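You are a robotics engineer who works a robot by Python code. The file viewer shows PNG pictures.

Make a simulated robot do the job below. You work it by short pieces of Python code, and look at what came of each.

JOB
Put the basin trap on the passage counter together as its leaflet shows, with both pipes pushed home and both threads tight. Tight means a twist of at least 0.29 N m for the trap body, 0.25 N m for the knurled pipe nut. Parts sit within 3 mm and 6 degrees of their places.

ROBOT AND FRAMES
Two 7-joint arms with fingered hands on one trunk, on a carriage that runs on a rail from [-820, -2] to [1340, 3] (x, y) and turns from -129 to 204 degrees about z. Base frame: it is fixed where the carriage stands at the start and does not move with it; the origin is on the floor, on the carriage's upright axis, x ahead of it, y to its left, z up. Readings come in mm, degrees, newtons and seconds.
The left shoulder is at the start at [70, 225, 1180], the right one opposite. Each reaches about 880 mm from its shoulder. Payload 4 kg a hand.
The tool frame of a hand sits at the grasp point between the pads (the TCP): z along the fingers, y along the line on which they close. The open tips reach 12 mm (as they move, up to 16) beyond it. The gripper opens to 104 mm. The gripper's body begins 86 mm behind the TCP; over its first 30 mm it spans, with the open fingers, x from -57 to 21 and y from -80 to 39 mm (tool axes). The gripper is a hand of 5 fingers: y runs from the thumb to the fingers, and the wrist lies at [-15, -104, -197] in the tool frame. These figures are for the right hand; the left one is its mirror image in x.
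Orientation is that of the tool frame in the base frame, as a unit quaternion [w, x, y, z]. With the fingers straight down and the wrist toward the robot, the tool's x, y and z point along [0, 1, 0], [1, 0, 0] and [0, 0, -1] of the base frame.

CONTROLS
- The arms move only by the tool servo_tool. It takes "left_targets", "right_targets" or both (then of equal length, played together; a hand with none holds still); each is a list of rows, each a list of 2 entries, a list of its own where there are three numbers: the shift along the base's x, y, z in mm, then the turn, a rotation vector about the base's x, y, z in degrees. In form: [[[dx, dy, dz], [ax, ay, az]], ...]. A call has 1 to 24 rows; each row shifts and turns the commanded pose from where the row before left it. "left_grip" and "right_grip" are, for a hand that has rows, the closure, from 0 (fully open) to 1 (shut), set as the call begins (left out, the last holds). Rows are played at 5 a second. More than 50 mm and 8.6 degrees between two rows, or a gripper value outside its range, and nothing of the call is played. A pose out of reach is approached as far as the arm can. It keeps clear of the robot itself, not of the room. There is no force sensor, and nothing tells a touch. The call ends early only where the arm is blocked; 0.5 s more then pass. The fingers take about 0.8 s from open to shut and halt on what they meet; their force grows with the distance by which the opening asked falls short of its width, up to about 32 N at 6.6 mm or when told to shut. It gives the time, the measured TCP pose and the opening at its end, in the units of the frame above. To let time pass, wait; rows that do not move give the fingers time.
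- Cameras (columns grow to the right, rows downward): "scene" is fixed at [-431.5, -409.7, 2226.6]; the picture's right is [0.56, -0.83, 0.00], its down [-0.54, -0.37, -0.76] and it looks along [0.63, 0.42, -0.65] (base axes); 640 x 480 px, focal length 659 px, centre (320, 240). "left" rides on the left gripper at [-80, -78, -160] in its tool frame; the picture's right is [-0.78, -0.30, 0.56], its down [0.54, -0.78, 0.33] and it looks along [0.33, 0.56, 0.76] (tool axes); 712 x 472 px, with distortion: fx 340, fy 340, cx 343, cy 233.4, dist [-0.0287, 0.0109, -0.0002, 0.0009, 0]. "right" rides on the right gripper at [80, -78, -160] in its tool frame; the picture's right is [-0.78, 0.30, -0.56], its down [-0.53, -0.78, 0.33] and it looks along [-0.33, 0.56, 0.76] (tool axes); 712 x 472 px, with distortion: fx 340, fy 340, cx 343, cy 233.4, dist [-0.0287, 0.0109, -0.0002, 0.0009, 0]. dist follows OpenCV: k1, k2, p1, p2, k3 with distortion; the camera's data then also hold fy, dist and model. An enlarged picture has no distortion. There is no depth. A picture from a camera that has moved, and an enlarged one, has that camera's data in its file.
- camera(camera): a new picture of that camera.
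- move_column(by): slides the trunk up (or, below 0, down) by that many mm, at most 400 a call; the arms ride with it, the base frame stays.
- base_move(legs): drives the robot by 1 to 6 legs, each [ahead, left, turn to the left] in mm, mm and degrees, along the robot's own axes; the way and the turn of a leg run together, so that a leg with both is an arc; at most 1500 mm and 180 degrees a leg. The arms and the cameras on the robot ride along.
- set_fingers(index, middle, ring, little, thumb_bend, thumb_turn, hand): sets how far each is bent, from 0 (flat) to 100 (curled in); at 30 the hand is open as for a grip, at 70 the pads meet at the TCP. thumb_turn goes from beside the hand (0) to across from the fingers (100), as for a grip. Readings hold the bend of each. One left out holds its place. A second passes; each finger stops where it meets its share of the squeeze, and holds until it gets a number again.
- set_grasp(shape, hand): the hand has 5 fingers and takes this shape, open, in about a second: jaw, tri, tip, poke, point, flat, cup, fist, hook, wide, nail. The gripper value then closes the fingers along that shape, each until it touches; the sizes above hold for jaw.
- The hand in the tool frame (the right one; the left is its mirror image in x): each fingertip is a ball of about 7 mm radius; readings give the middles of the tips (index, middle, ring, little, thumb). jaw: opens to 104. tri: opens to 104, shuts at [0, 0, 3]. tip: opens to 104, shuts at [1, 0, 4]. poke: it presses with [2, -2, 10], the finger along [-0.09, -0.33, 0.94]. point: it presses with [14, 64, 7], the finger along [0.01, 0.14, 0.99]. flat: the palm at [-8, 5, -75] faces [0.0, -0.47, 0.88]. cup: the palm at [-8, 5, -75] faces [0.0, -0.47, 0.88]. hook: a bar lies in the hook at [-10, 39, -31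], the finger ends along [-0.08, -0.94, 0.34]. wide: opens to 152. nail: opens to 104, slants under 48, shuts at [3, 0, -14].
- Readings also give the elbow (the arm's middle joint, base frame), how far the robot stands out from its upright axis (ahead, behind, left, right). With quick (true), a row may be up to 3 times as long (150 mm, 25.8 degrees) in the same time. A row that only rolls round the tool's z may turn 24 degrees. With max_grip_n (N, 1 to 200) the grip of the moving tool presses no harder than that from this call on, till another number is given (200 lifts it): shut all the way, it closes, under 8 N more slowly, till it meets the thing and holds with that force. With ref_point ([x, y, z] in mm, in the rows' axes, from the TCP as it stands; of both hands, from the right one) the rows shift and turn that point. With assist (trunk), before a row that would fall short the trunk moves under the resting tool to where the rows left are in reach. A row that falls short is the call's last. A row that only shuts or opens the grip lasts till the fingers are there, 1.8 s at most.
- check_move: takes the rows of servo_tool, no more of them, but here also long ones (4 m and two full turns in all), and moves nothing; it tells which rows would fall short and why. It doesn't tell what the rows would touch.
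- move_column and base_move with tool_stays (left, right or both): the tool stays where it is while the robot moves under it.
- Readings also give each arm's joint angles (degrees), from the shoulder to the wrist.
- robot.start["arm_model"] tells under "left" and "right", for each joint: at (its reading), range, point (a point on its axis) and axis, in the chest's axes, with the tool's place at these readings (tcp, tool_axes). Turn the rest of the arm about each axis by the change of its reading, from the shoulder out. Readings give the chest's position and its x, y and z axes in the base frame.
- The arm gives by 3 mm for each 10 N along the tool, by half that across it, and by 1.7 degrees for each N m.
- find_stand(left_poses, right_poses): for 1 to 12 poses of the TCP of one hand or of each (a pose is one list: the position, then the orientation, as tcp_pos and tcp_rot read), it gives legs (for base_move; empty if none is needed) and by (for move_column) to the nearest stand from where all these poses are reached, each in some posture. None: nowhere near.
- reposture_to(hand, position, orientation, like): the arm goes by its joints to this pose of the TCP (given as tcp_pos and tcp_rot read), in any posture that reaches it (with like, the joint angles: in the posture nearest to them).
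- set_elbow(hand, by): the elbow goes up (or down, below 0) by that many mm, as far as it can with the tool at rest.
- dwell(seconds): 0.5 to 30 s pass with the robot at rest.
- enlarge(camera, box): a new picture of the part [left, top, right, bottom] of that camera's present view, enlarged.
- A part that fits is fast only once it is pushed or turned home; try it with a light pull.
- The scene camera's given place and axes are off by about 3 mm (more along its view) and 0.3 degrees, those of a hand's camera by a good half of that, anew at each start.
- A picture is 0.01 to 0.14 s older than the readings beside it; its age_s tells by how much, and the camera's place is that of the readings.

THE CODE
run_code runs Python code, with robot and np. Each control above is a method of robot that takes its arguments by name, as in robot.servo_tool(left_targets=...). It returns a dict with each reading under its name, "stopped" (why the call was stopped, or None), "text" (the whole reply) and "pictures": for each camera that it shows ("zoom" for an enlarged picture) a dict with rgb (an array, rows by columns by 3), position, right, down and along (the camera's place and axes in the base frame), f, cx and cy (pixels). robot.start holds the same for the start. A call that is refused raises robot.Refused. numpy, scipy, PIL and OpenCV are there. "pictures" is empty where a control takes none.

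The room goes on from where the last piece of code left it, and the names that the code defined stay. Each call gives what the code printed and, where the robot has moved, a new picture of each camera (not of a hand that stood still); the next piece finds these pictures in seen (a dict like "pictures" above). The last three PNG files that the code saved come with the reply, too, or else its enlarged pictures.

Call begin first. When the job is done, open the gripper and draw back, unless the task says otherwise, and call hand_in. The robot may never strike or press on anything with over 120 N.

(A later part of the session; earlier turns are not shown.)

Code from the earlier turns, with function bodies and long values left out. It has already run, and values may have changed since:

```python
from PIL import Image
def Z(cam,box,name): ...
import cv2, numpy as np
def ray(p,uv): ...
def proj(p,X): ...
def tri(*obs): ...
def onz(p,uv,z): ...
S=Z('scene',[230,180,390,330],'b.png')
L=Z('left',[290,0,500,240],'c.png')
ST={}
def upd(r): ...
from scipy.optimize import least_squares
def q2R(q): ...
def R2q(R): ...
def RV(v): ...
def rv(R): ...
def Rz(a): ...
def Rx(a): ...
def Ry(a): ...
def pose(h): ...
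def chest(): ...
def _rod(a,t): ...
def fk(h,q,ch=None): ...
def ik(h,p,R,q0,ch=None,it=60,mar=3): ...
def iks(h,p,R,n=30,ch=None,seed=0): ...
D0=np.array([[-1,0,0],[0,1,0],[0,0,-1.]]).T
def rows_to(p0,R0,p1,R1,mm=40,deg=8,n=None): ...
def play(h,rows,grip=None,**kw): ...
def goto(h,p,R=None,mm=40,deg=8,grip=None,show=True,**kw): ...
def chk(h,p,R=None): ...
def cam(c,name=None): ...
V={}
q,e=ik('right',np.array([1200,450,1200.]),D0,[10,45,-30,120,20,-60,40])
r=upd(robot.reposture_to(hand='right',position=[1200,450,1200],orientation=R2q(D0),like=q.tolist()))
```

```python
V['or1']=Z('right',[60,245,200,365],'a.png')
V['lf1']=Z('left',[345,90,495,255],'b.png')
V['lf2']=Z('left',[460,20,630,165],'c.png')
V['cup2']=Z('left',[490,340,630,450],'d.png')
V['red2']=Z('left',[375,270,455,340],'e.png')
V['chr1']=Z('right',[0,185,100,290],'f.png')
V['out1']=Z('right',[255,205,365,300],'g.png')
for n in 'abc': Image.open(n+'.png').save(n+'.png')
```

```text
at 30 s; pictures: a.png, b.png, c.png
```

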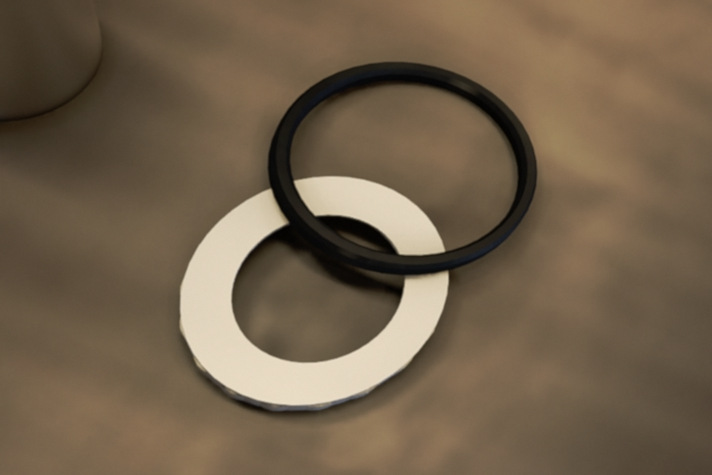

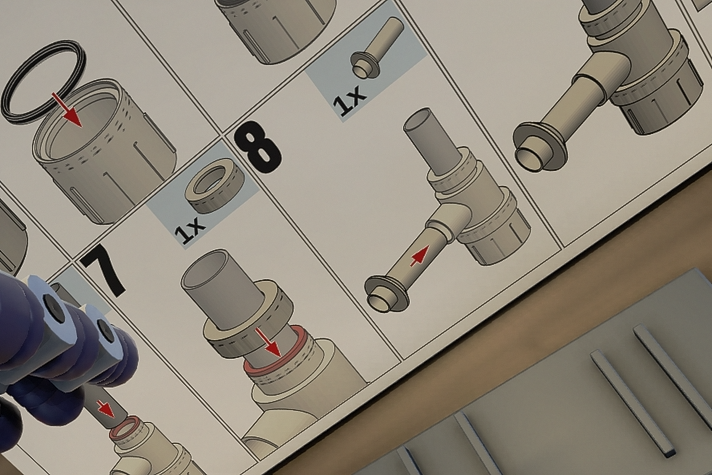

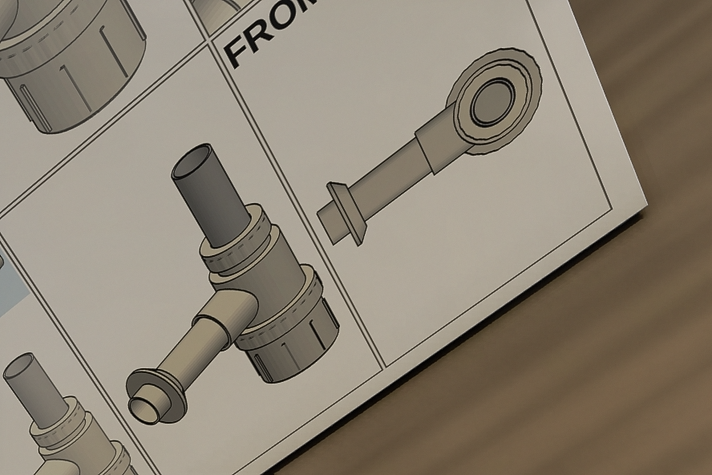

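```python
from scipy import ndimage as ndi
def basis(n):
    n=np.array(n,float);n/=np.linalg.norm(n)
    a=np.cross([0,1,0] if abs(n[1])<.9 else [1,0,0],n);a/=np.linalg.norm(a);return a,np.cross(n,a),n
def circ(c,r,n=(0,0,1),t=None):
    t=np.linspace(0,2*np.pi,120,endpoint=False) if t is None else t
    a,b,n=basis(n);return np.array(c)+r*(np.outer(np.cos(t),a)+np.outer(np.sin(t),b))
def cres(p,uv,c,r,n):
    # pixel distance of points to the projected circle (signed)
    C=proj(p,circ(c,r,n,np.linspace(0,2*np.pi,361)));uv=np.asarray(uv,float)
    A=C[:-1];T=C[1:]-A;Lq=np.linalg.norm(T,axis=1);T=T/Lq[:,None]
    d=uv[:,None,:]-(A+C[1:])[None]/2;i=(d**2).sum(2).argmin(1);dd=d[np.arange(len(uv)),i]
    return dd[:,0]*T[i,1]-dd[:,1]*T[i,0]
def edges(p,c,r,n=(0,0,1),w=4,thr=4,t=None):
    im=ndi.gaussian_filter(p['rgb'].astype(float),(0.8,0.8,0))
    t=np.linspace(0,2*np.pi,120,endpoint=False) if t is None else t
    C=proj(p,circ(c,r,n,t));T=proj(p,circ(c,r,n,t+0.01))-C;T/=np.linalg.norm(T,axis=1)[:,None];N=np.c_[T[:,1],-T[:,0]]
    s=np.arange(-w-1,w+1.01,0.25);out=[];H,W=im.shape[:2]
    for c0,nn in zip(C,N):
        if not(w+2<c0[0]<W-w-2 and w+2<c0[1]<H-w-2):continue
        P=c0+np.outer(s,nn);v=np.stack([ndi.map_coordinates(im[...,k],[P[:,1]-.5,P[:,0]-.5],order=1) for k in range(3)],1)
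        g=np.linalg.norm(v[8:]-v[:-8],axis=1)/2;i=g.argmax()
        if g[i]>thr and 0<i<len(g)-1: out.append(c0+nn*s[i+4])
    return np.array(out).reshape(-1,2)
def fitc(obs,c,r,n=(0,0,1),free='xyzr',refine=(5,3),verbose=True):
    # obs: list of (pic, points or None)
    c=np.array(c,float);a,b,n0=basis(n);x0=dict(x=c[0],y=c[1],z=c[2],r=r,a=0.,b=0.)
    def un(v):
        d=dict(x0);d.update(zip(free,v));nn=n0+a*d['a']/50+b*d['b']/50
        return np.array([d['x'],d['y'],d['z']]),d['r'],nn/np.linalg.norm(nn)
    v=np.array([x0[k] for k in free])
    def solve(v,ob):
        ob=[(p,u) for p,u in ob if u is not None and len(u)]
        f=lambda v:np.concatenate([cres(p,u,*un(v)) for p,u in ob])
        s=least_squares(f,v,loss='soft_l1',f_scale=1.0,diff_step=None);return s.x,[(len(u),round(float(np.median(np.abs(cres(p,u,*un(s.x))))),2)) for p,u in ob]
    info=None
    if any(u is not None for p,u in obs): v,info=solve(v,obs)
    for w in refine:
        v,info=solve(v,[(p,edges(p,*un(v),w=w)) for p,u in obs])
    C,r,nn=un(v)
    if verbose: print('c',C,'r %.2f'%r,'n',np.round(nn,3),info)
    return C,r,nn
def draw(p,items,name=None,pts=None):
    im=p['rgb'].copy();cols=[(0,255,0),(255,0,255),(0,255,255),(255,255,0),(255,128,0),(80,120,255)]
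    for i,it in enumerate(items):
        X=circ(*it) if isinstance(it,tuple) else np.array(it)
        for u in proj(p,X): cv2.circle(im,(int(round((u[0]-.5)*16)),int(round((u[1]-.5)*16))),12,cols[i%6],-1,cv2.LINE_AA,4)
    if name: Image.fromarray(im).save(name)
    return im
def tile(ims,name,cols=2):
    ims=[i['rgb'] if isinstance(i,dict) else i for i in ims]
    H=max(i.shape[0] for i in ims);W=max(i.shape[1] for i in ims);n=-(-len(ims)//cols)
    o=np.zeros((H*n,W*cols,3),np.uint8)
    for k,i in enumerate(ims):o[k//cols*H:k//cols*H+i.shape[0],k%cols*W:k%cols*W+i.shape[1]]=i
    Image.fromarray(o).save(name)
cupo=fitc([(V['cup1'],[(263,210),(460,63),(520,392),(320,120),(640,120),(690,330)])],[747,359,873],33,free='xyr')
tile([V['cup2'],V['red2'],V['chr1'],V['out1']],'a.png')
draw(V['cup2'],[cupo],'b.png');draw(L,[cupo],'c.png');
```

```text
c [750.74 361.75 873.  ] r 32.03 n [0. 0. 1.] [(109, 0.19)]
at 30 s; pictures: a.png, b.png, c.png
```

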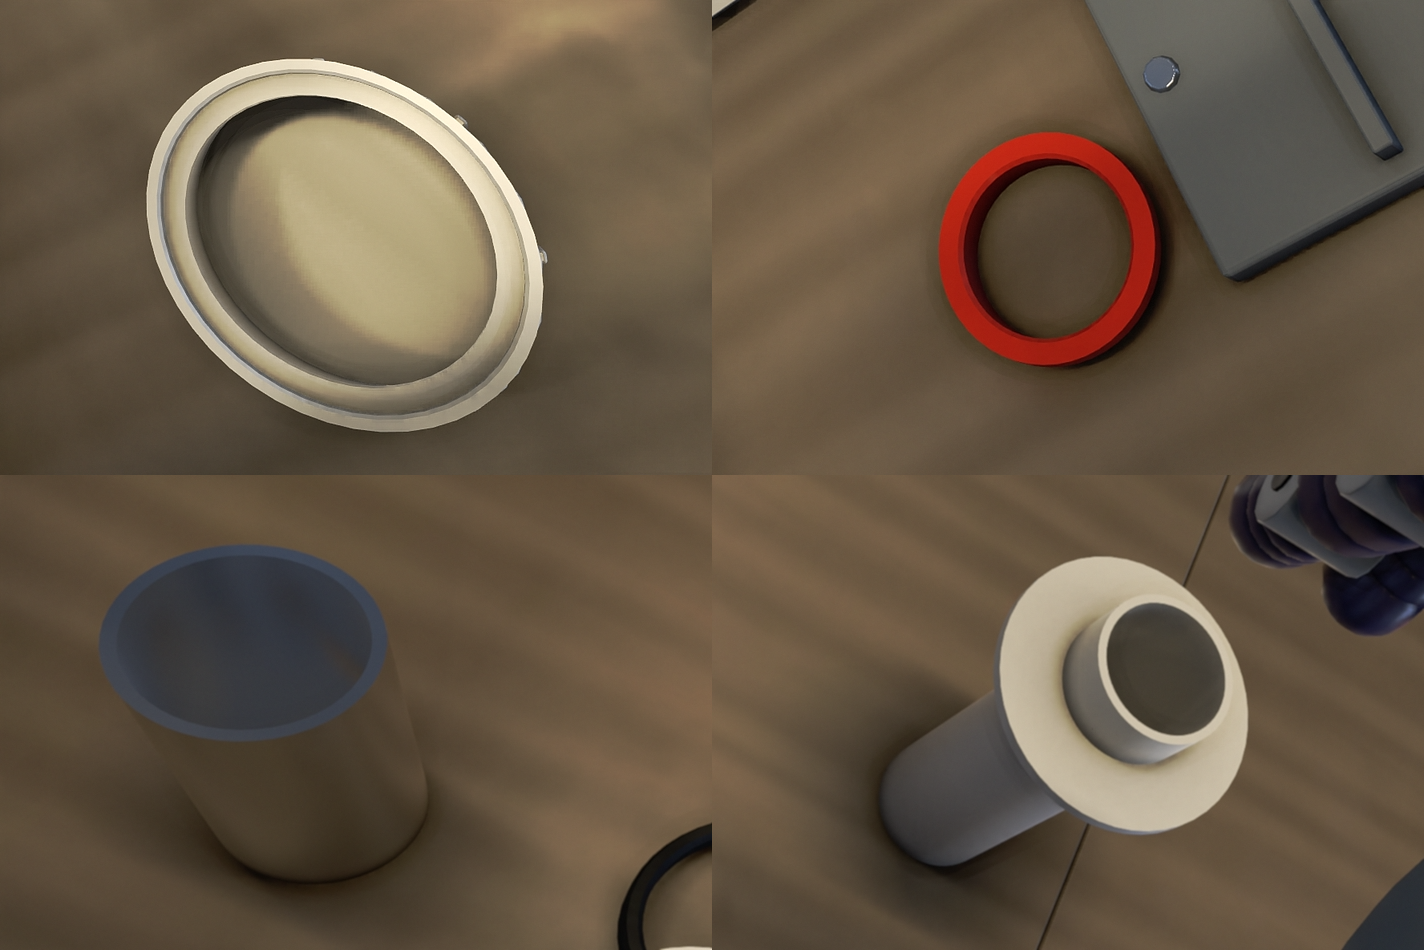

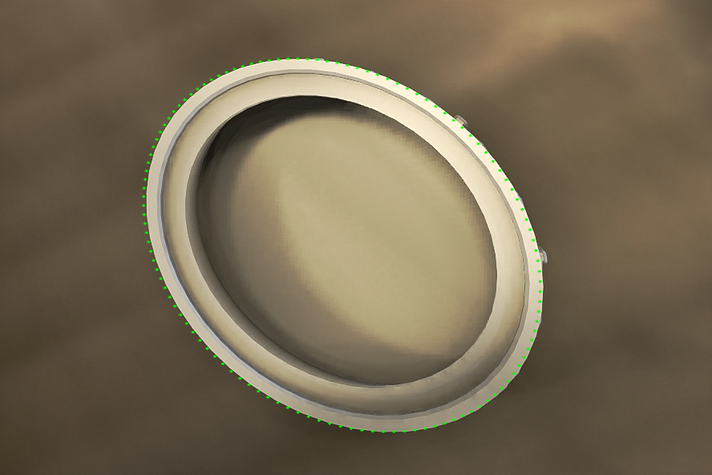

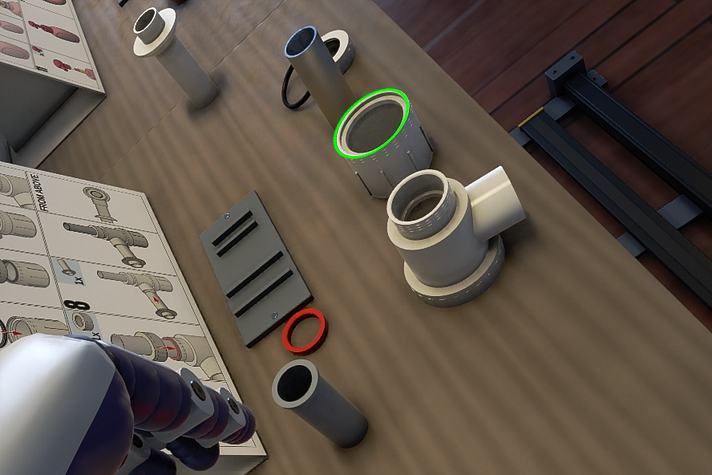

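```python
print('cup');cupo=fitc([(V['cup1'],None),(V['cup2'],None),(L,None)],*cupo,refine=(6,4,3))
print('cup bore');cupi=fitc([(V['cup1'],[(302,220),(460,102),(490,360),(656,255)]),(V['cup2'],[(186,200),(305,95),(497,265),(385,386)])],cupo[0],25)
print('red');redo=fitc([(V['red1'],[(485,175),(570,94),(636,150),(550,233)]),(V['red2'],[(227,250),(340,132),(443,240),(335,365)]),(L,[(283,338),(313,308),(326,322)])],[654,497,826],20)
print('dip');dipo=fitc([(V['red1'],[(50,275),(115,202),(161,255),(92,332)]),(L,[(273,392),(299,360),(318,375),(289,406)])],[549,502,902],16)
print('body');bodo=fitc([(V['body1'],[(193,160),(280,69),(385,175),(300,266)]),(L,[(388,205),(428,170),(448,187),(408,226)])],[618,370,902],21)
print('chrome');chro=fitc([(V['chr1'],[(99,175),(245,70),(388,160),(240,266)]),(L,[(284,49),(307,26),(317,35),(294,58)])],[848,367,909],15)
print('outlet');outo=fitc([(V['out1'],[(386,172),(438,120),(520,205),(468,268)]),(L,[(134,28),(151,8),(158,15)])],[1052,475,929],14)
print('nut');nuto=fitc([(V['or1'],[(180,310),(330,177),(449,280),(300,404),(215,228)])],[928,345,835],26,free='xyr')
tile([draw(L,[cupo,redo,dipo,bodo,chro,outo,nuto]),draw(S,[cupo,redo,dipo,bodo,chro,outo,nuto]),draw(V['red1'],[redo,dipo]),draw(V['body1'],[bodo])],'a.png')
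```

```text
cup
c [751.02 361.67 872.24] r 32.08 n [0. 0. 1.] [(109, 0.78), (120, 0.51), (115, 1.72)]
cup bore
c [751.01 361.75 867.97] r 25.52 n [0. 0. 1.] [(120, 0.48), (118, 0.77)]
red
c [657.47 500.49 824.19] r 21.03 n [0. 0. 1.] [(120, 1.16), (120, 0.39), (102, 0.72)]
dip
c [551.27 502.51 906.74] r 17.96 n [0. 0. 1.] [(120, 0.14), (67, 1.11)]
body
c [620.96 371.96 903.44] r 21.40 n [0. 0. 1.] [(115, 0.22), (117, 1.51)]
chrome
c [853.25 370.6  907.76] r 16.07 n [0. 0. 1.] [(120, 0.19), (106, 1.45)]
outlet
c [1060.22  481.37  927.37] r 16.12 n [0. 0. 1.] [(109, 0.16), (90, 1.3)]
nut
c [936.28 350.56 835.  ] r 25.64 n [0. 0. 1.] [(113, 0.2)]
at 30 s; pictures: a.png
```

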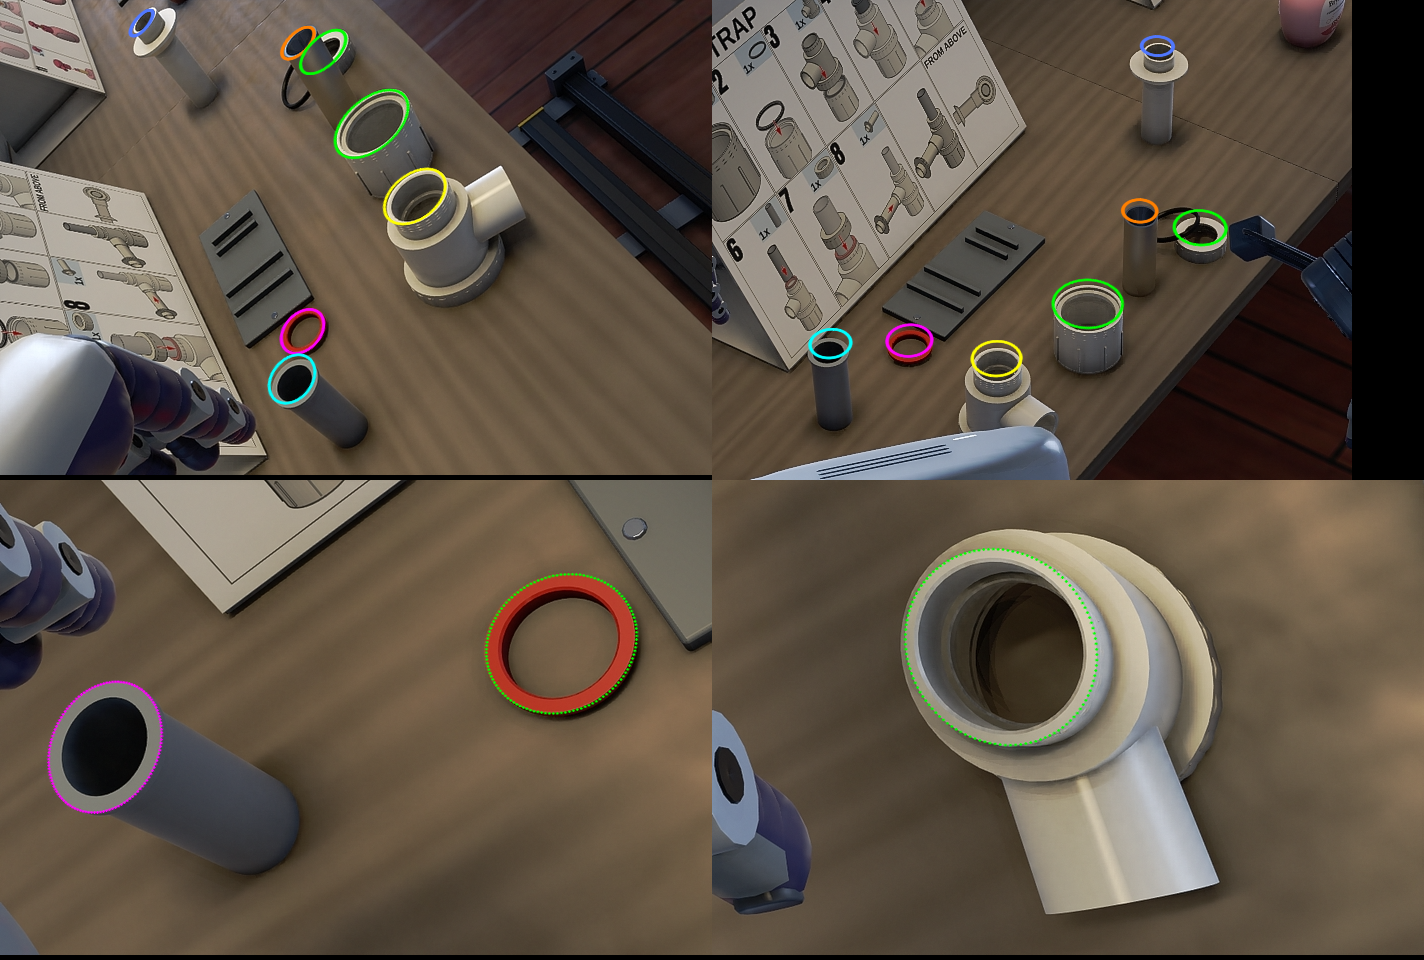

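```python
Z0=[[0,0,0],[0,0,0]]
def grip(h,g,n=1,**kw):
    r=upd(robot.servo_tool(**{h+'_targets':[Z0]*n,h+'_grip':float(g)},**kw)); return r
def shape(h,s): return upd(robot.set_grasp(shape=s,hand=h))
TIPS={}
for s in ['jaw','tri','tip','nail']:
    shape('right',s)
    for g in [0,0.2,0.4,0.6,0.8]:
        grip('right',g); TIPS[s,g]=np.array(ST['right_fingertips'])
        print(s,g,ST['right_grip_width'],ST['right_bend'],ST['right_fingertips'])
    grip('right',0)
shape('right','jaw')
print(pose('right'))
```

```text
jaw 0 103.8 [30.0, 30.0, 30.0, 30.0, 30.0, 97.0] [[6.1, 57.5, 3.1], [-10.7, 59.3, 3.4], [-27.5, 59.9, 0.2], [-42.9, 56.8, -19.1], [-0.1, -58.6, 2.4]]
jaw 0.2 84.9 [39.0, 39.0, 38.0, 38.0, 37.0, 99.0] [[5.1, 46.6, 4.7], [-11.2, 48.4, 4.9], [-26.1, 50.0, 0.4], [-43.0, 50.7, -15.1], [0.1, -45.5, 3.7]]
jaw 0.4 60.0 [46.0, 46.0, 46.0, 46.0, 48.0, 100.0] [[5.9, 38.3, 4.4], [-11.2, 38.1, 3.9], [-26.7, 38.3, -0.9], [-43.2, 40.9, -11.9], [-0.3, -38.7, 3.3]]
jaw 0.6 41.1 [54.0, 54.0, 54.0, 54.0, 55.0, 100.0] [[6.0, 27.1, 3.9], [-11.2, 28.2, 4.2], [-27.2, 29.0, 0.0], [-43.4, 29.7, -11.5], [0.5, -29.1, 3.2]]
jaw 0.8 19.5 [62.0, 63.0, 62.0, 62.0, 62.0, 100.0] [[6.1, 16.6, 3.7], [-11.0, 16.6, 4.6], [-26.7, 17.7, 1.5], [-43.3, 19.6, -11.9], [-0.2, -17.0, 3.0]]
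tri 0 101.6 [31.0, 30.0, 95.0, 96.0, 30.0, 97.0] [[8.3, 57.7, 3.8], [-8.8, 59.2, 4.6], [-24.4, -7.4, -54.8], [-36.2, -8.9, -61.0], [-0.6, -59.9, 2.6]]
tri 0.2 82.6 [38.0, 38.0, 95.0, 96.0, 38.0, 98.0] [[7.6, 48.7, 3.8], [-9.3, 47.9, 4.1], [-23.4, -7.2, -55.1], [-36.2, -8.9, -61.0], [1.5, -50.3, 2.6]]
tri 0.4 62.4 [46.0, 46.0, 95.0, 96.0, 46.0, 99.0] [[9.1, 38.0, 3.5], [-8.9, 37.9, 4.1], [-25.3, -6.6, -54.8], [-36.6, -7.8, -61.5], [-0.3, -37.8, 2.5]]
tri 0.6 35.0 [57.0, 57.0, 96.0, 97.0, 58.0, 100.0] [[9.5, 24.1, 4.2], [-8.9, 24.4, 3.7], [-25.4, -6.6, -55.5], [-36.2, -8.4, -63.3], [1.1, -20.9, 1.5]]
tri 0.8 18.3 [62.0, 62.0, 95.0, 96.0, 62.0, 100.0] [[9.7, 17.0, 3.7], [-8.8, 16.9, 3.9], [-25.4, -6.6, -55.5], [-37.1, -7.5, -62.0], [0.1, -18.4, 2.5]]
tip 0 92.2 [30.0, 93.0, 95.0, 96.0, 35.0, 97.0] [[0.6, 59.1, 1.5], [-9.2, -4.2, -47.0], [-25.4, -6.6, -55.5], [-37.1, -7.5, -62.0], [0.5, -59.1, 0.4]]
tip 0.2 78.8 [38.0, 93.0, 95.0, 96.0, 39.0, 99.0] [[0.4, 48.0, 3.3], [-9.2, -4.2, -47.0], [-25.0, -6.8, -54.8], [-37.1, -7.5, -62.0], [-0.2, -50.3, 2.9]]
tip 0.4 59.1 [46.0, 93.0, 95.0, 96.0, 48.0, 100.0] [[0.1, 36.7, 3.9], [-9.2, -4.2, -47.0], [-25.0, -6.8, -54.8], [-35.5, -7.6, -62.2], [0.3, -38.4, 3.3]]
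tip 0.6 37.4 [54.0, 93.0, 95.0, 96.0, 55.0, 100.0] [[-0.6, 28.1, 4.0], [-9.2, -4.2, -47.0], [-25.0, -6.8, -54.8], [-35.7, -7.9, -60.8], [0.1, -27.7, 3.3]]
tip 0.8 18.1 [63.0, 93.0, 95.0, 96.0, 63.0, 100.0] [[1.7, 16.4, 3.7], [-9.2, -4.2, -47.0], [-25.0, -6.8, -54.8], [-36.5, -8.0, -61.4], [0.0, -16.6, 2.6]]
nail 0 97.5 [31.0, 93.0, 95.0, 96.0, 33.0, 97.0] [[-0.6, 57.3, 2.4], [-9.2, -4.2, -47.0], [-25.0, -6.8, -54.8], [-36.5, -8.0, -61.4], [-0.6, -58.7, 2.0]]
nail 0.2 89.3 [37.0, 93.0, 95.0, 96.0, 38.0, 99.0] [[-0.1, 45.1, 6.0], [-9.2, -4.2, -47.0], [-25.0, -6.8, -54.8], [-36.0, -8.1, -62.0], [0.3, -48.8, 2.3]]
nail 0.4 38.7 [66.0, 95.0, 97.0, 98.0, 50.0, 100.0] [[1.8, 18.1, -0.7], [-9.2, -3.4, -49.7], [-24.9, -7.3, -57.2], [-35.7, -7.8, -64.4], [0.4, -18.5, -8.0]]
nail 0.6 41.9 [64.0, 93.0, 95.0, 96.0, 41.0, 100.0] [[1.0, 28.3, -13.7], [-8.7, -3.5, -46.8], [-25.2, -7.4, -55.5], [-36.9, -8.3, -62.4], [1.2, -28.9, -15.6]]
nail 0.8 18.9 [73.0, 94.0, 96.0, 97.0, 50.0, 100.0] [[2.7, 13.8, -15.4], [-9.0, -4.5, -48.7], [-24.7, -7.3, -55.8], [-35.5, -7.5, -62.5], [3.2, -16.1, -17.2]]
(array([1028.5,  379.5, 1039.7]), array([[-1.,  0.,  0.],
       [ 0.,  1.,  0.],
       [ 0.,  0., -1.]]))
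at 73 s; pictures: scene, right
```

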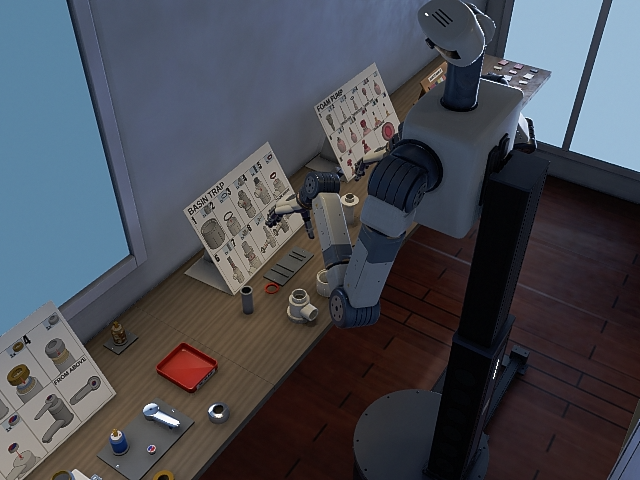

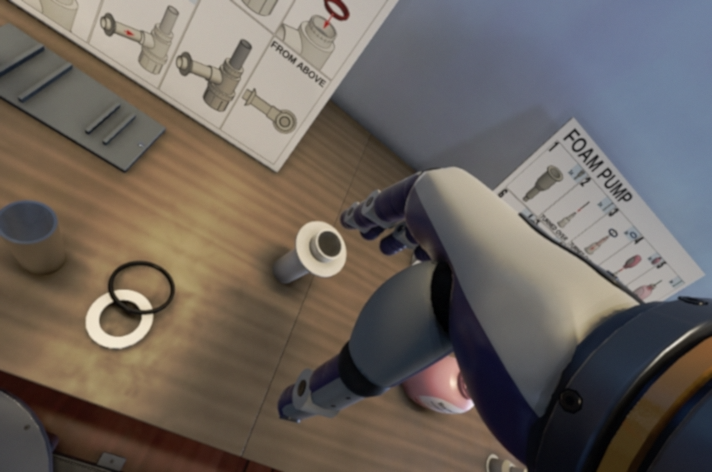

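```python
def zoomat(c,X,rad,name=None,base=None):
    p=base if base is not None else cam(c)
    X=np.array(X,float);d=np.linalg.norm(X-p['position'])
    pts=np.array([X+rad*np.array(v) for v in [(1,0,0),(-1,0,0),(0,1,0),(0,-1,0),(0,0,1),(0,0,-1),(.7,.7,0),(.7,-.7,0),(-.7,.7,0),(-.7,-.7,0)]])
    if (X-p['position'])@p['along']<30: return None
    u=proj(p,pts);H,W=p['rgb'].shape[:2];m=proj(p,X)[0]
    if not(5<m[0]<W-5 and 5<m[1]<H-5): return None
    b=[max(0,int(u[:,0].min())),max(0,int(u[:,1].min())),min(W,int(u[:,0].max())+1),min(H,int(u[:,1].max())+1)]
    z=robot.enlarge(camera=c,box=b)['pictures']['zoom'];z['cam']=c
    if c!='scene': z['tcp']=pose(c)
    if name: Image.fromarray(z['rgb']).save(name)
    return z
def safe(h,p,R=None,**kw):
    p0,R0=pose(h); R=R0 if R is None else R
    t=robot.check_move(**{h+'_targets':rows_to(p0,R0,p,R,n=12)})['text']
    if 'fall short' in t: print('NOT MOVED',t.split('\n')[0]); return None
    return goto(h,p,R,**kw)
LM={'cup':cupo,'red':redo,'dip':dipo,'body':bodo,'chrome':chro,'nut':nuto,'outlet':outo}
CAL=[]
def survey(h,names):
    b=cam(h);o={}
    for n in names:
        z=zoomat(h,LM[n][0],LM[n][1]+12,base=b)
        if z is not None:o[n]=z
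    CAL.append((h,pose(h),b,o));return b
names=['cup','red','dip','body','chrome','nut']
safe('left',[430,420,1040],D0)
ims=[]
for p,yaw in [([950,400,1020],0),([860,420,1010],20),([830,460,1010],70),([800,440,1020],110),([720,470,1020],60),([900,370,1040],-25)]:
    if safe('right',p,Rz(yaw)@D0): ims.append(survey('right',names))
tile(ims,'a.png')
```

```text
left at [ 430.5  422.5 1038.4] err [ 0.5  2.5 -1.6] [ 0.11 -0.34  0.34] w 103.7 q [-18.1, 44.6, 3.8, 122.9, 30.8, -63.5, 22.4]
right at [ 949.4  402.5 1019.6] err [-0.6  2.5 -0.4] [-0.23 -0.11  0.11] w 96.5 q [-3.7, 32.1, -31.8, 129.2, -0.2, -79.3, 44.1]
right at [ 859.1  418.5 1008.6] err [-0.9 -1.5 -1.4] [ 0.17 -0.32 -0.08] w 96.5 q [6.8, 26.6, -42.7, 121.6, 5.5, -74.7, 31.8]
right at [ 832.4  460.8 1010.7] err [2.4 0.8 0.7] [-0.23  0.53  0.05] w 96.5 q [29.6, 32.6, -52.4, 103.5, 56.1, -60.7, -21.2]
right at [ 798.3  439.8 1020. ] err [-1.7 -0.2  0. ] [-0.2  -0.28 -0.05] w 96.5 q [40.7, 25.5, -59.7, 92.2, 78.4, -74.5, -59.9]
right at [ 720.   468.  1020.5] err [ 0.  -2.   0.5] [ 0.51  0.03 -0.41] w 96.5 q [32.0, 15.9, -57.3, 98.7, 35.4, -65.1, 0.2]
right at [ 900.2  371.1 1040.6] err [0.2 1.1 0.6] [0.01 0.58 0.04] w 96.5 q [-0.7, 18.0, -43.8, 130.3, -22.8, -103.3, 64.1]
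at 89 s; pictures: scene, right, left, a.png
```

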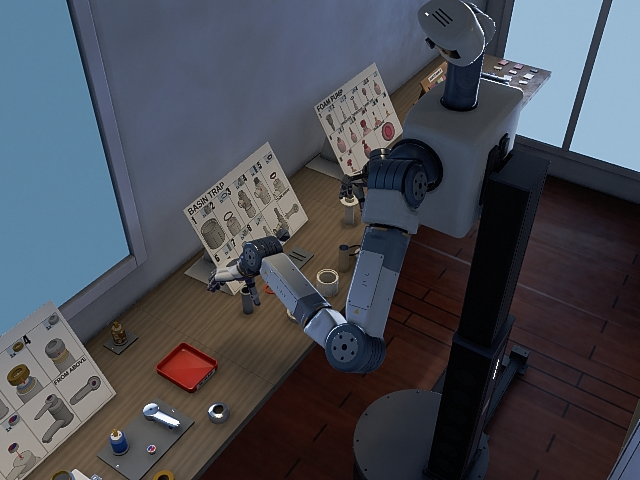

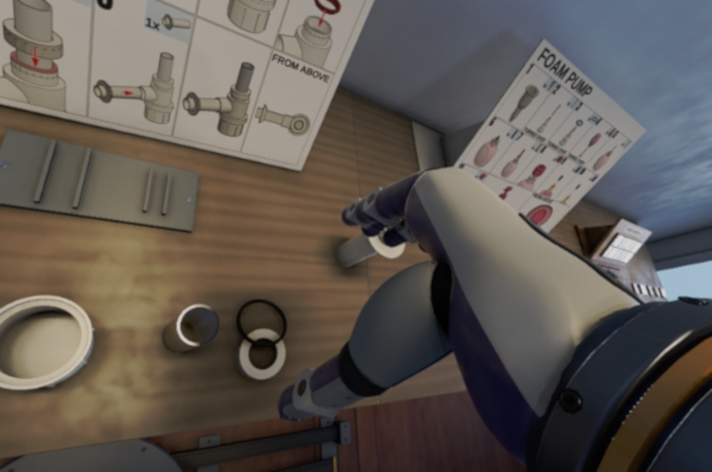

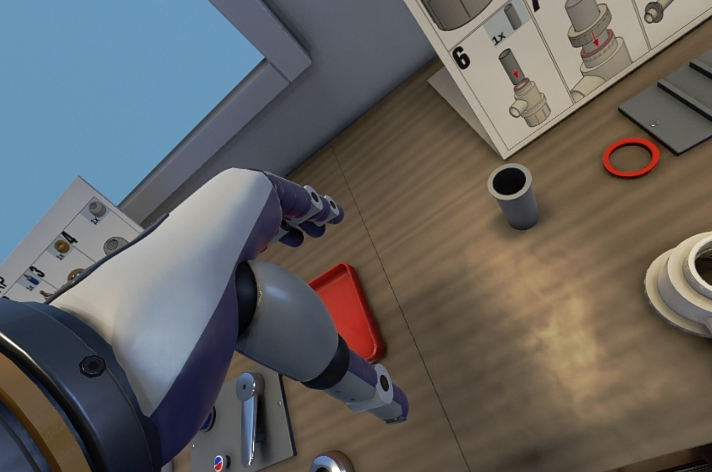

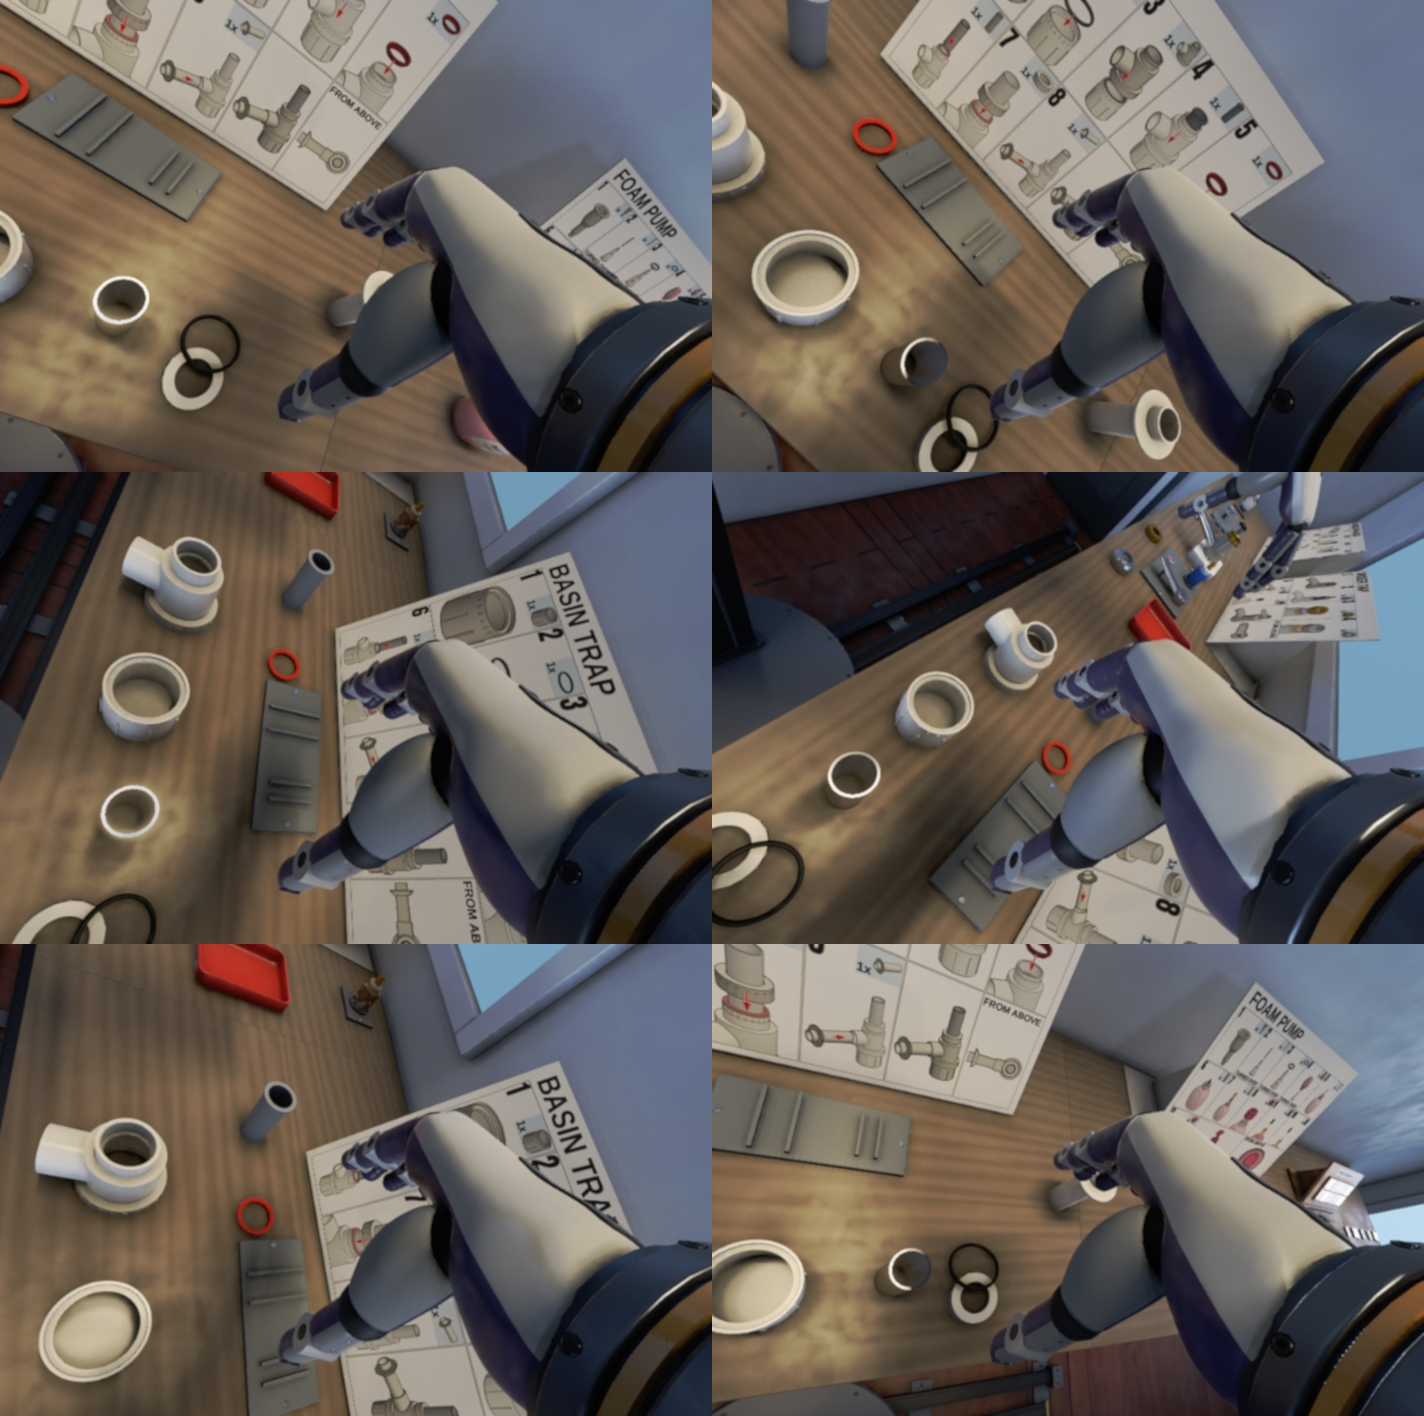

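```python
safe('right',[1100,420,1060],D0)
ims=[]
for p,yaw in [([560,400,1020],0),([660,420,1010],-20),([700,460,1010],-70),([760,450,1020],-105),([820,470,1020],-55),([700,370,1040],20)]:
    if safe('left',p,Rz(yaw)@D0): ims.append(survey('left',names))
tile(ims,'a.png')
```

```text
right at [1101.   419.7 1059.9] err [ 1.  -0.3 -0.1] [ 0.   -0.34  0.34] w 96.5 q [-12.9, 59.6, -10.8, 128.9, 26.6, -62.7, 44.0]
left at [ 560.4  399.7 1020.8] err [ 0.4 -0.3  0.8] [-0.11  0.   -0.11] w 103.7 q [-13.1, 29.7, -14.7, 129.8, 7.1, -73.8, 30.0]
left at [ 660.5  420.2 1008.5] err [ 0.5  0.2 -1.5] [ 0.13  0.09 -0.15] w 103.7 q [-1.5, 25.5, -28.8, 123.1, 10.8, -72.1, 18.3]
left at [ 699.2  459.5 1009.6] err [-0.8 -0.5 -0.4] [0.   0.   0.11] w 103.7 q [22.0, 31.7, -40.7, 104.3, 56.2, -66.7, -29.9]
left at [ 759.7  451.7 1020.8] err [-0.3  1.7  0.8] [ 0.    0.   -0.37] w 103.7 q [35.0, 22.7, -50.1, 91.9, 72.2, -79.2, -59.5]
left at [ 819.7  468.7 1019.7] err [-0.3 -1.3 -0.3] [-0.05 -0.1   0.38] w 103.7 q [24.4, 14.5, -47.8, 102.0, 30.7, -69.8, -3.1]
left at [ 699.4  370.  1039.5] err [-0.6  0.  -0.5] [-0.09 -0.13  0.39] w 103.7 q [-3.4, 10.1, -43.2, 128.0, -28.3, -99.7, 55.1]
at 106 s; pictures: scene, right, left, a.png
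```

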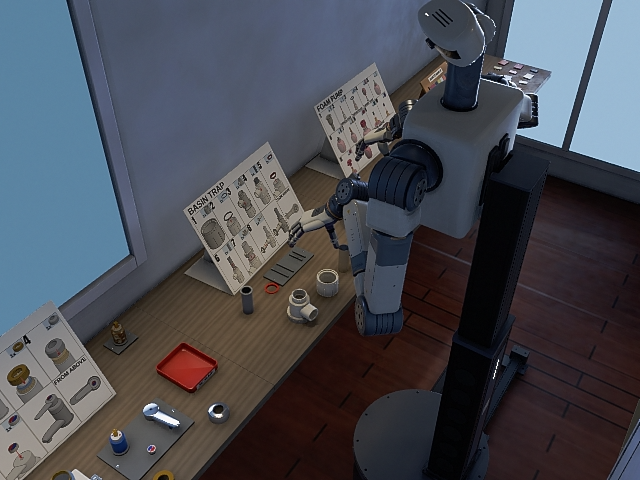

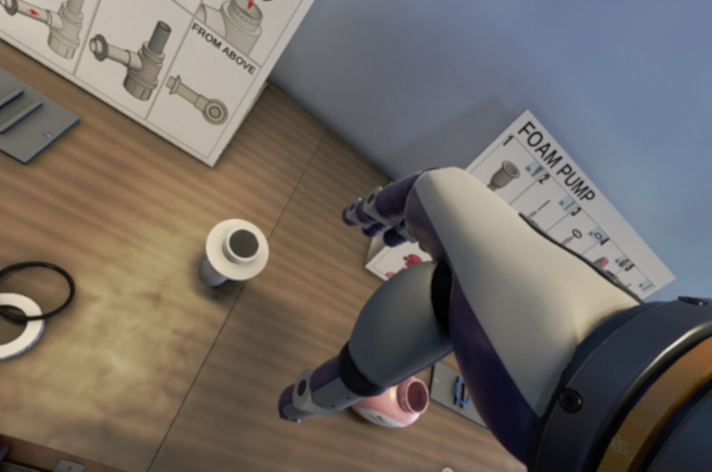

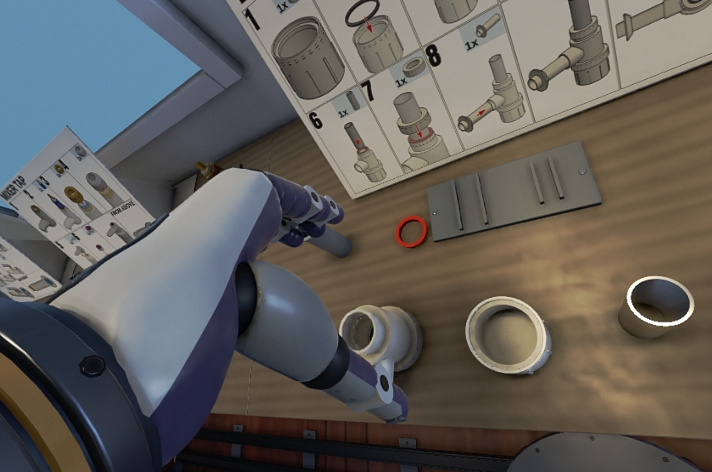

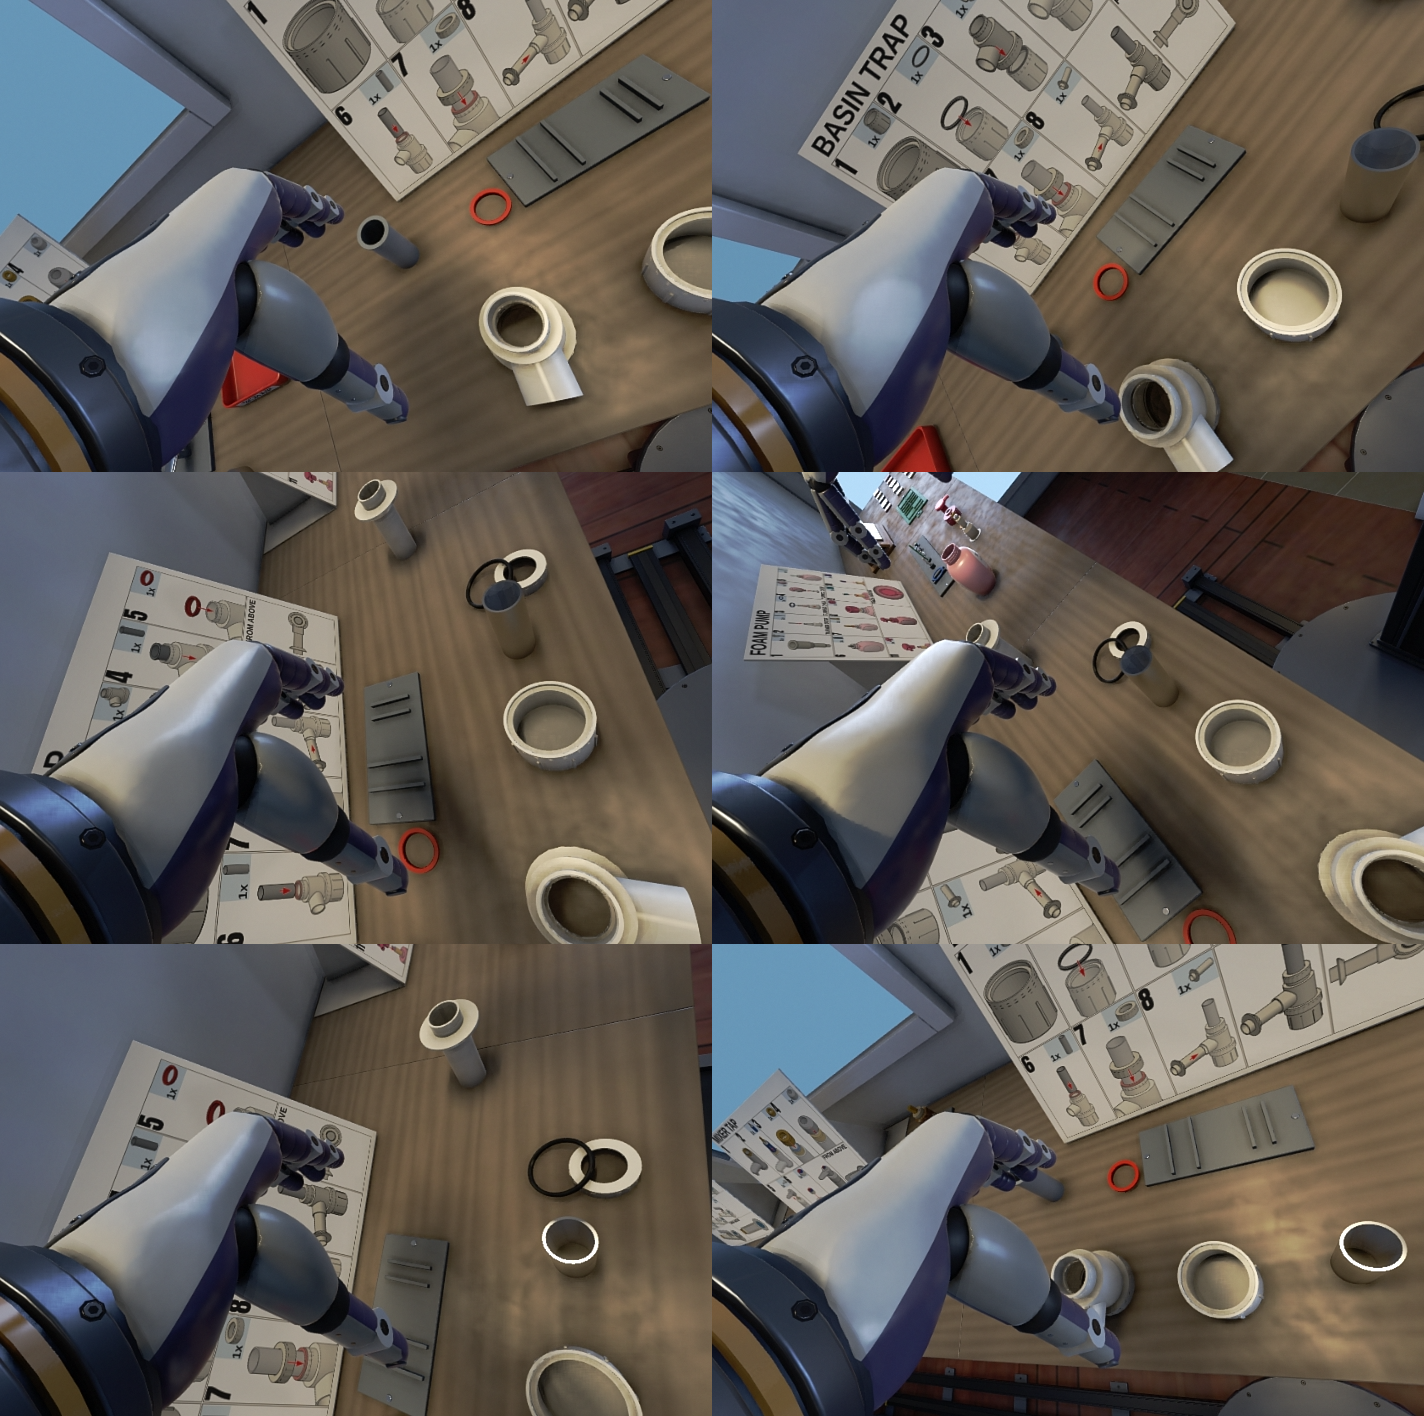

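```python
def grads(p):
    if 'g' not in p:
        im=p['rgb'].astype(float)
        p['g']=(np.stack([ndi.gaussian_filter(im[...,k],1.5,order=(0,1)) for k in range(3)],-1),np.stack([ndi.gaussian_filter(im[...,k],1.5,order=(1,0)) for k in range(3)],-1))
    return p['g']
def score(p,c,r,n=(0,0,1),t=None):
    gx,gy=grads(p);t=np.linspace(0,2*np.pi,72,endpoint=False) if t is None else t
    C=proj(p,circ(c,r,n,t));T=proj(p,circ(c,r,n,t+0.01))-C;T/=np.linalg.norm(T,axis=1)[:,None]
    H,W=gx.shape[:2];u=np.floor(C).astype(int);ok=(u[:,0]>2)&(u[:,0]<W-3)&(u[:,1]>2)&(u[:,1]<H-3);u=u[ok];T=T[ok]
    g=np.linalg.norm(gx[u[:,1],u[:,0]]*T[:,1:2]-gy[u[:,1],u[:,0]]*T[:,0:1],axis=1)
    return np.sqrt(np.minimum(g,25)).sum()/len(t)
def find(p,c,r,n=(0,0,1),rng=5,step=0.5,verbose=False,t=None):
    a,b,nn=basis(n);best=(-1,None)
    for dx in np.arange(-rng,rng+.01,step):
        for dy in np.arange(-rng,rng+.01,step):
            cc=np.array(c)+a*dx+b*dy;s=score(p,cc,r,n,t)
            if s>best[0]:best=(s,cc)
    cc=best[1]
    for w in (4,3):
        E=edges(p,cc,r,n,w=w,t=t)
        if len(E)<10: return cc,E,9
        s=least_squares(lambda v:cres(p,E,cc+a*v[0]+b*v[1],r,n),[0,0],loss='soft_l1');cc=cc+a*s.x[0]+b*s.x[1]
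    res=cres(p,E,cc,r,n);q=float(np.median(np.abs(res)))
    if verbose: print('found',cc,len(E),round(q,2))
    return cc,E[np.abs(res)<2.5],q
RAD={'cup':32.0,'red':21.0,'dip':18.0,'body':21.4,'chrome':16.0,'nut':25.6}
OBS=[]
for i,(h,ps,b,o) in enumerate(CAL):
    for n,z in o.items():
        cc,E,q=find(z,LM[n][0],RAD[n])
        print(i,h,n,cc,len(E),round(q,2))
        if len(E)>70 and q<1.1: OBS.append((i,h,n,z,E))
```

```text
0 right chrome [853.66 370.47 907.76] 120 1.01
0 right nut [935.76 350.42 835.  ] 113 0.48
1 right cup [750.5  363.08 872.24] 120 1.21
1 right red [656.09 502.01 824.19] 120 0.73
1 right chrome [853.12 371.68 907.76] 120 0.75
1 right nut [935.72 351.77 835.  ] 78 0.27
2 right cup [748.34 361.07 872.24] 120 0.76
2 right red [653.78 499.7  824.19] 120 0.51
2 right dip [551.02 500.9  906.74] 120 0.26
2 right body [619.95 370.61 903.44] 119 0.22
2 right chrome [851.09 369.77 907.76] 120 0.76
3 right cup [746.79 360.5  872.24] 118 1.71
3 right red [651.93 500.01 824.19] 120 1.25
3 right dip [551.48 500.82 906.74] 11 0.87
3 right body [617.21 370.68 903.44] 118 1.07
3 right chrome [849.85 369.12 907.76] 120 1.25
4 right cup [748.56 362.51 872.24] 120 0.76
4 right red [654.77 501.44 824.19] 120 1.12
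4 right dip [549.31 503.06 906.74] 120 0.3
4 right body [619.17 372.08 903.44] 117 0.73
5 right cup [751.41 361.64 872.24] 110 0.51
5 right chrome [853.82 370.33 907.76] 120 0.23
5 right nut [936.23 350.55 835.  ] 113 0.71
6 left red [657.99 500.23 824.19] 120 0.5
6 left dip [551.43 501.99 906.74] 120 0.12
6 left body [621.58 371.2  903.44] 120 0.53
7 left cup [751.52 362.32 872.24] 119 0.3
7 left red [657.53 501.16 824.19] 120 0.2
7 left dip [546.27 497.51 906.74] 0 9
7 left body [622.1  372.3  903.44] 104 0.24
7 left chrome [853.75 370.54 907.76] 120 0.29
8 left cup [752.13 360.32 872.24] 120 0.74
8 left red [658.33 499.84 824.19] 120 0.52
8 left body [622.06 370.96 903.44] 89 0.52
8 left chrome [854.66 368.46 907.76] 115 0.24
8 left nut [935.77 348.33 835.  ] 92 0.98
9 left cup [751.84 360.27 872.24] 118 0.25
9 left body [622.21 370.53 903.44] 66 0.41
9 left chrome [854.09 368.46 907.76] 118 0.48
9 left nut [935.34 348.81 835.  ] 89 0.9
10 left cup [752.88 361.87 872.24] 73 0.44
10 left chrome [855.74 369.65 907.76] 119 0.5
10 left nut [937.54 349.36 835.  ] 114 0.94
11 left cup [749.75 362.06 872.24] 120 0.28
11 left red [656.61 500.23 824.19] 120 0.51
11 left dip [553.47 502.15 906.74] 23 0.62
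11 left body [621.41 372.1  903.44] 90 0.51
11 left chrome [851.94 369.98 907.76] 120 0.74
at 106 s; pictures: none, as the robot has not moved
```

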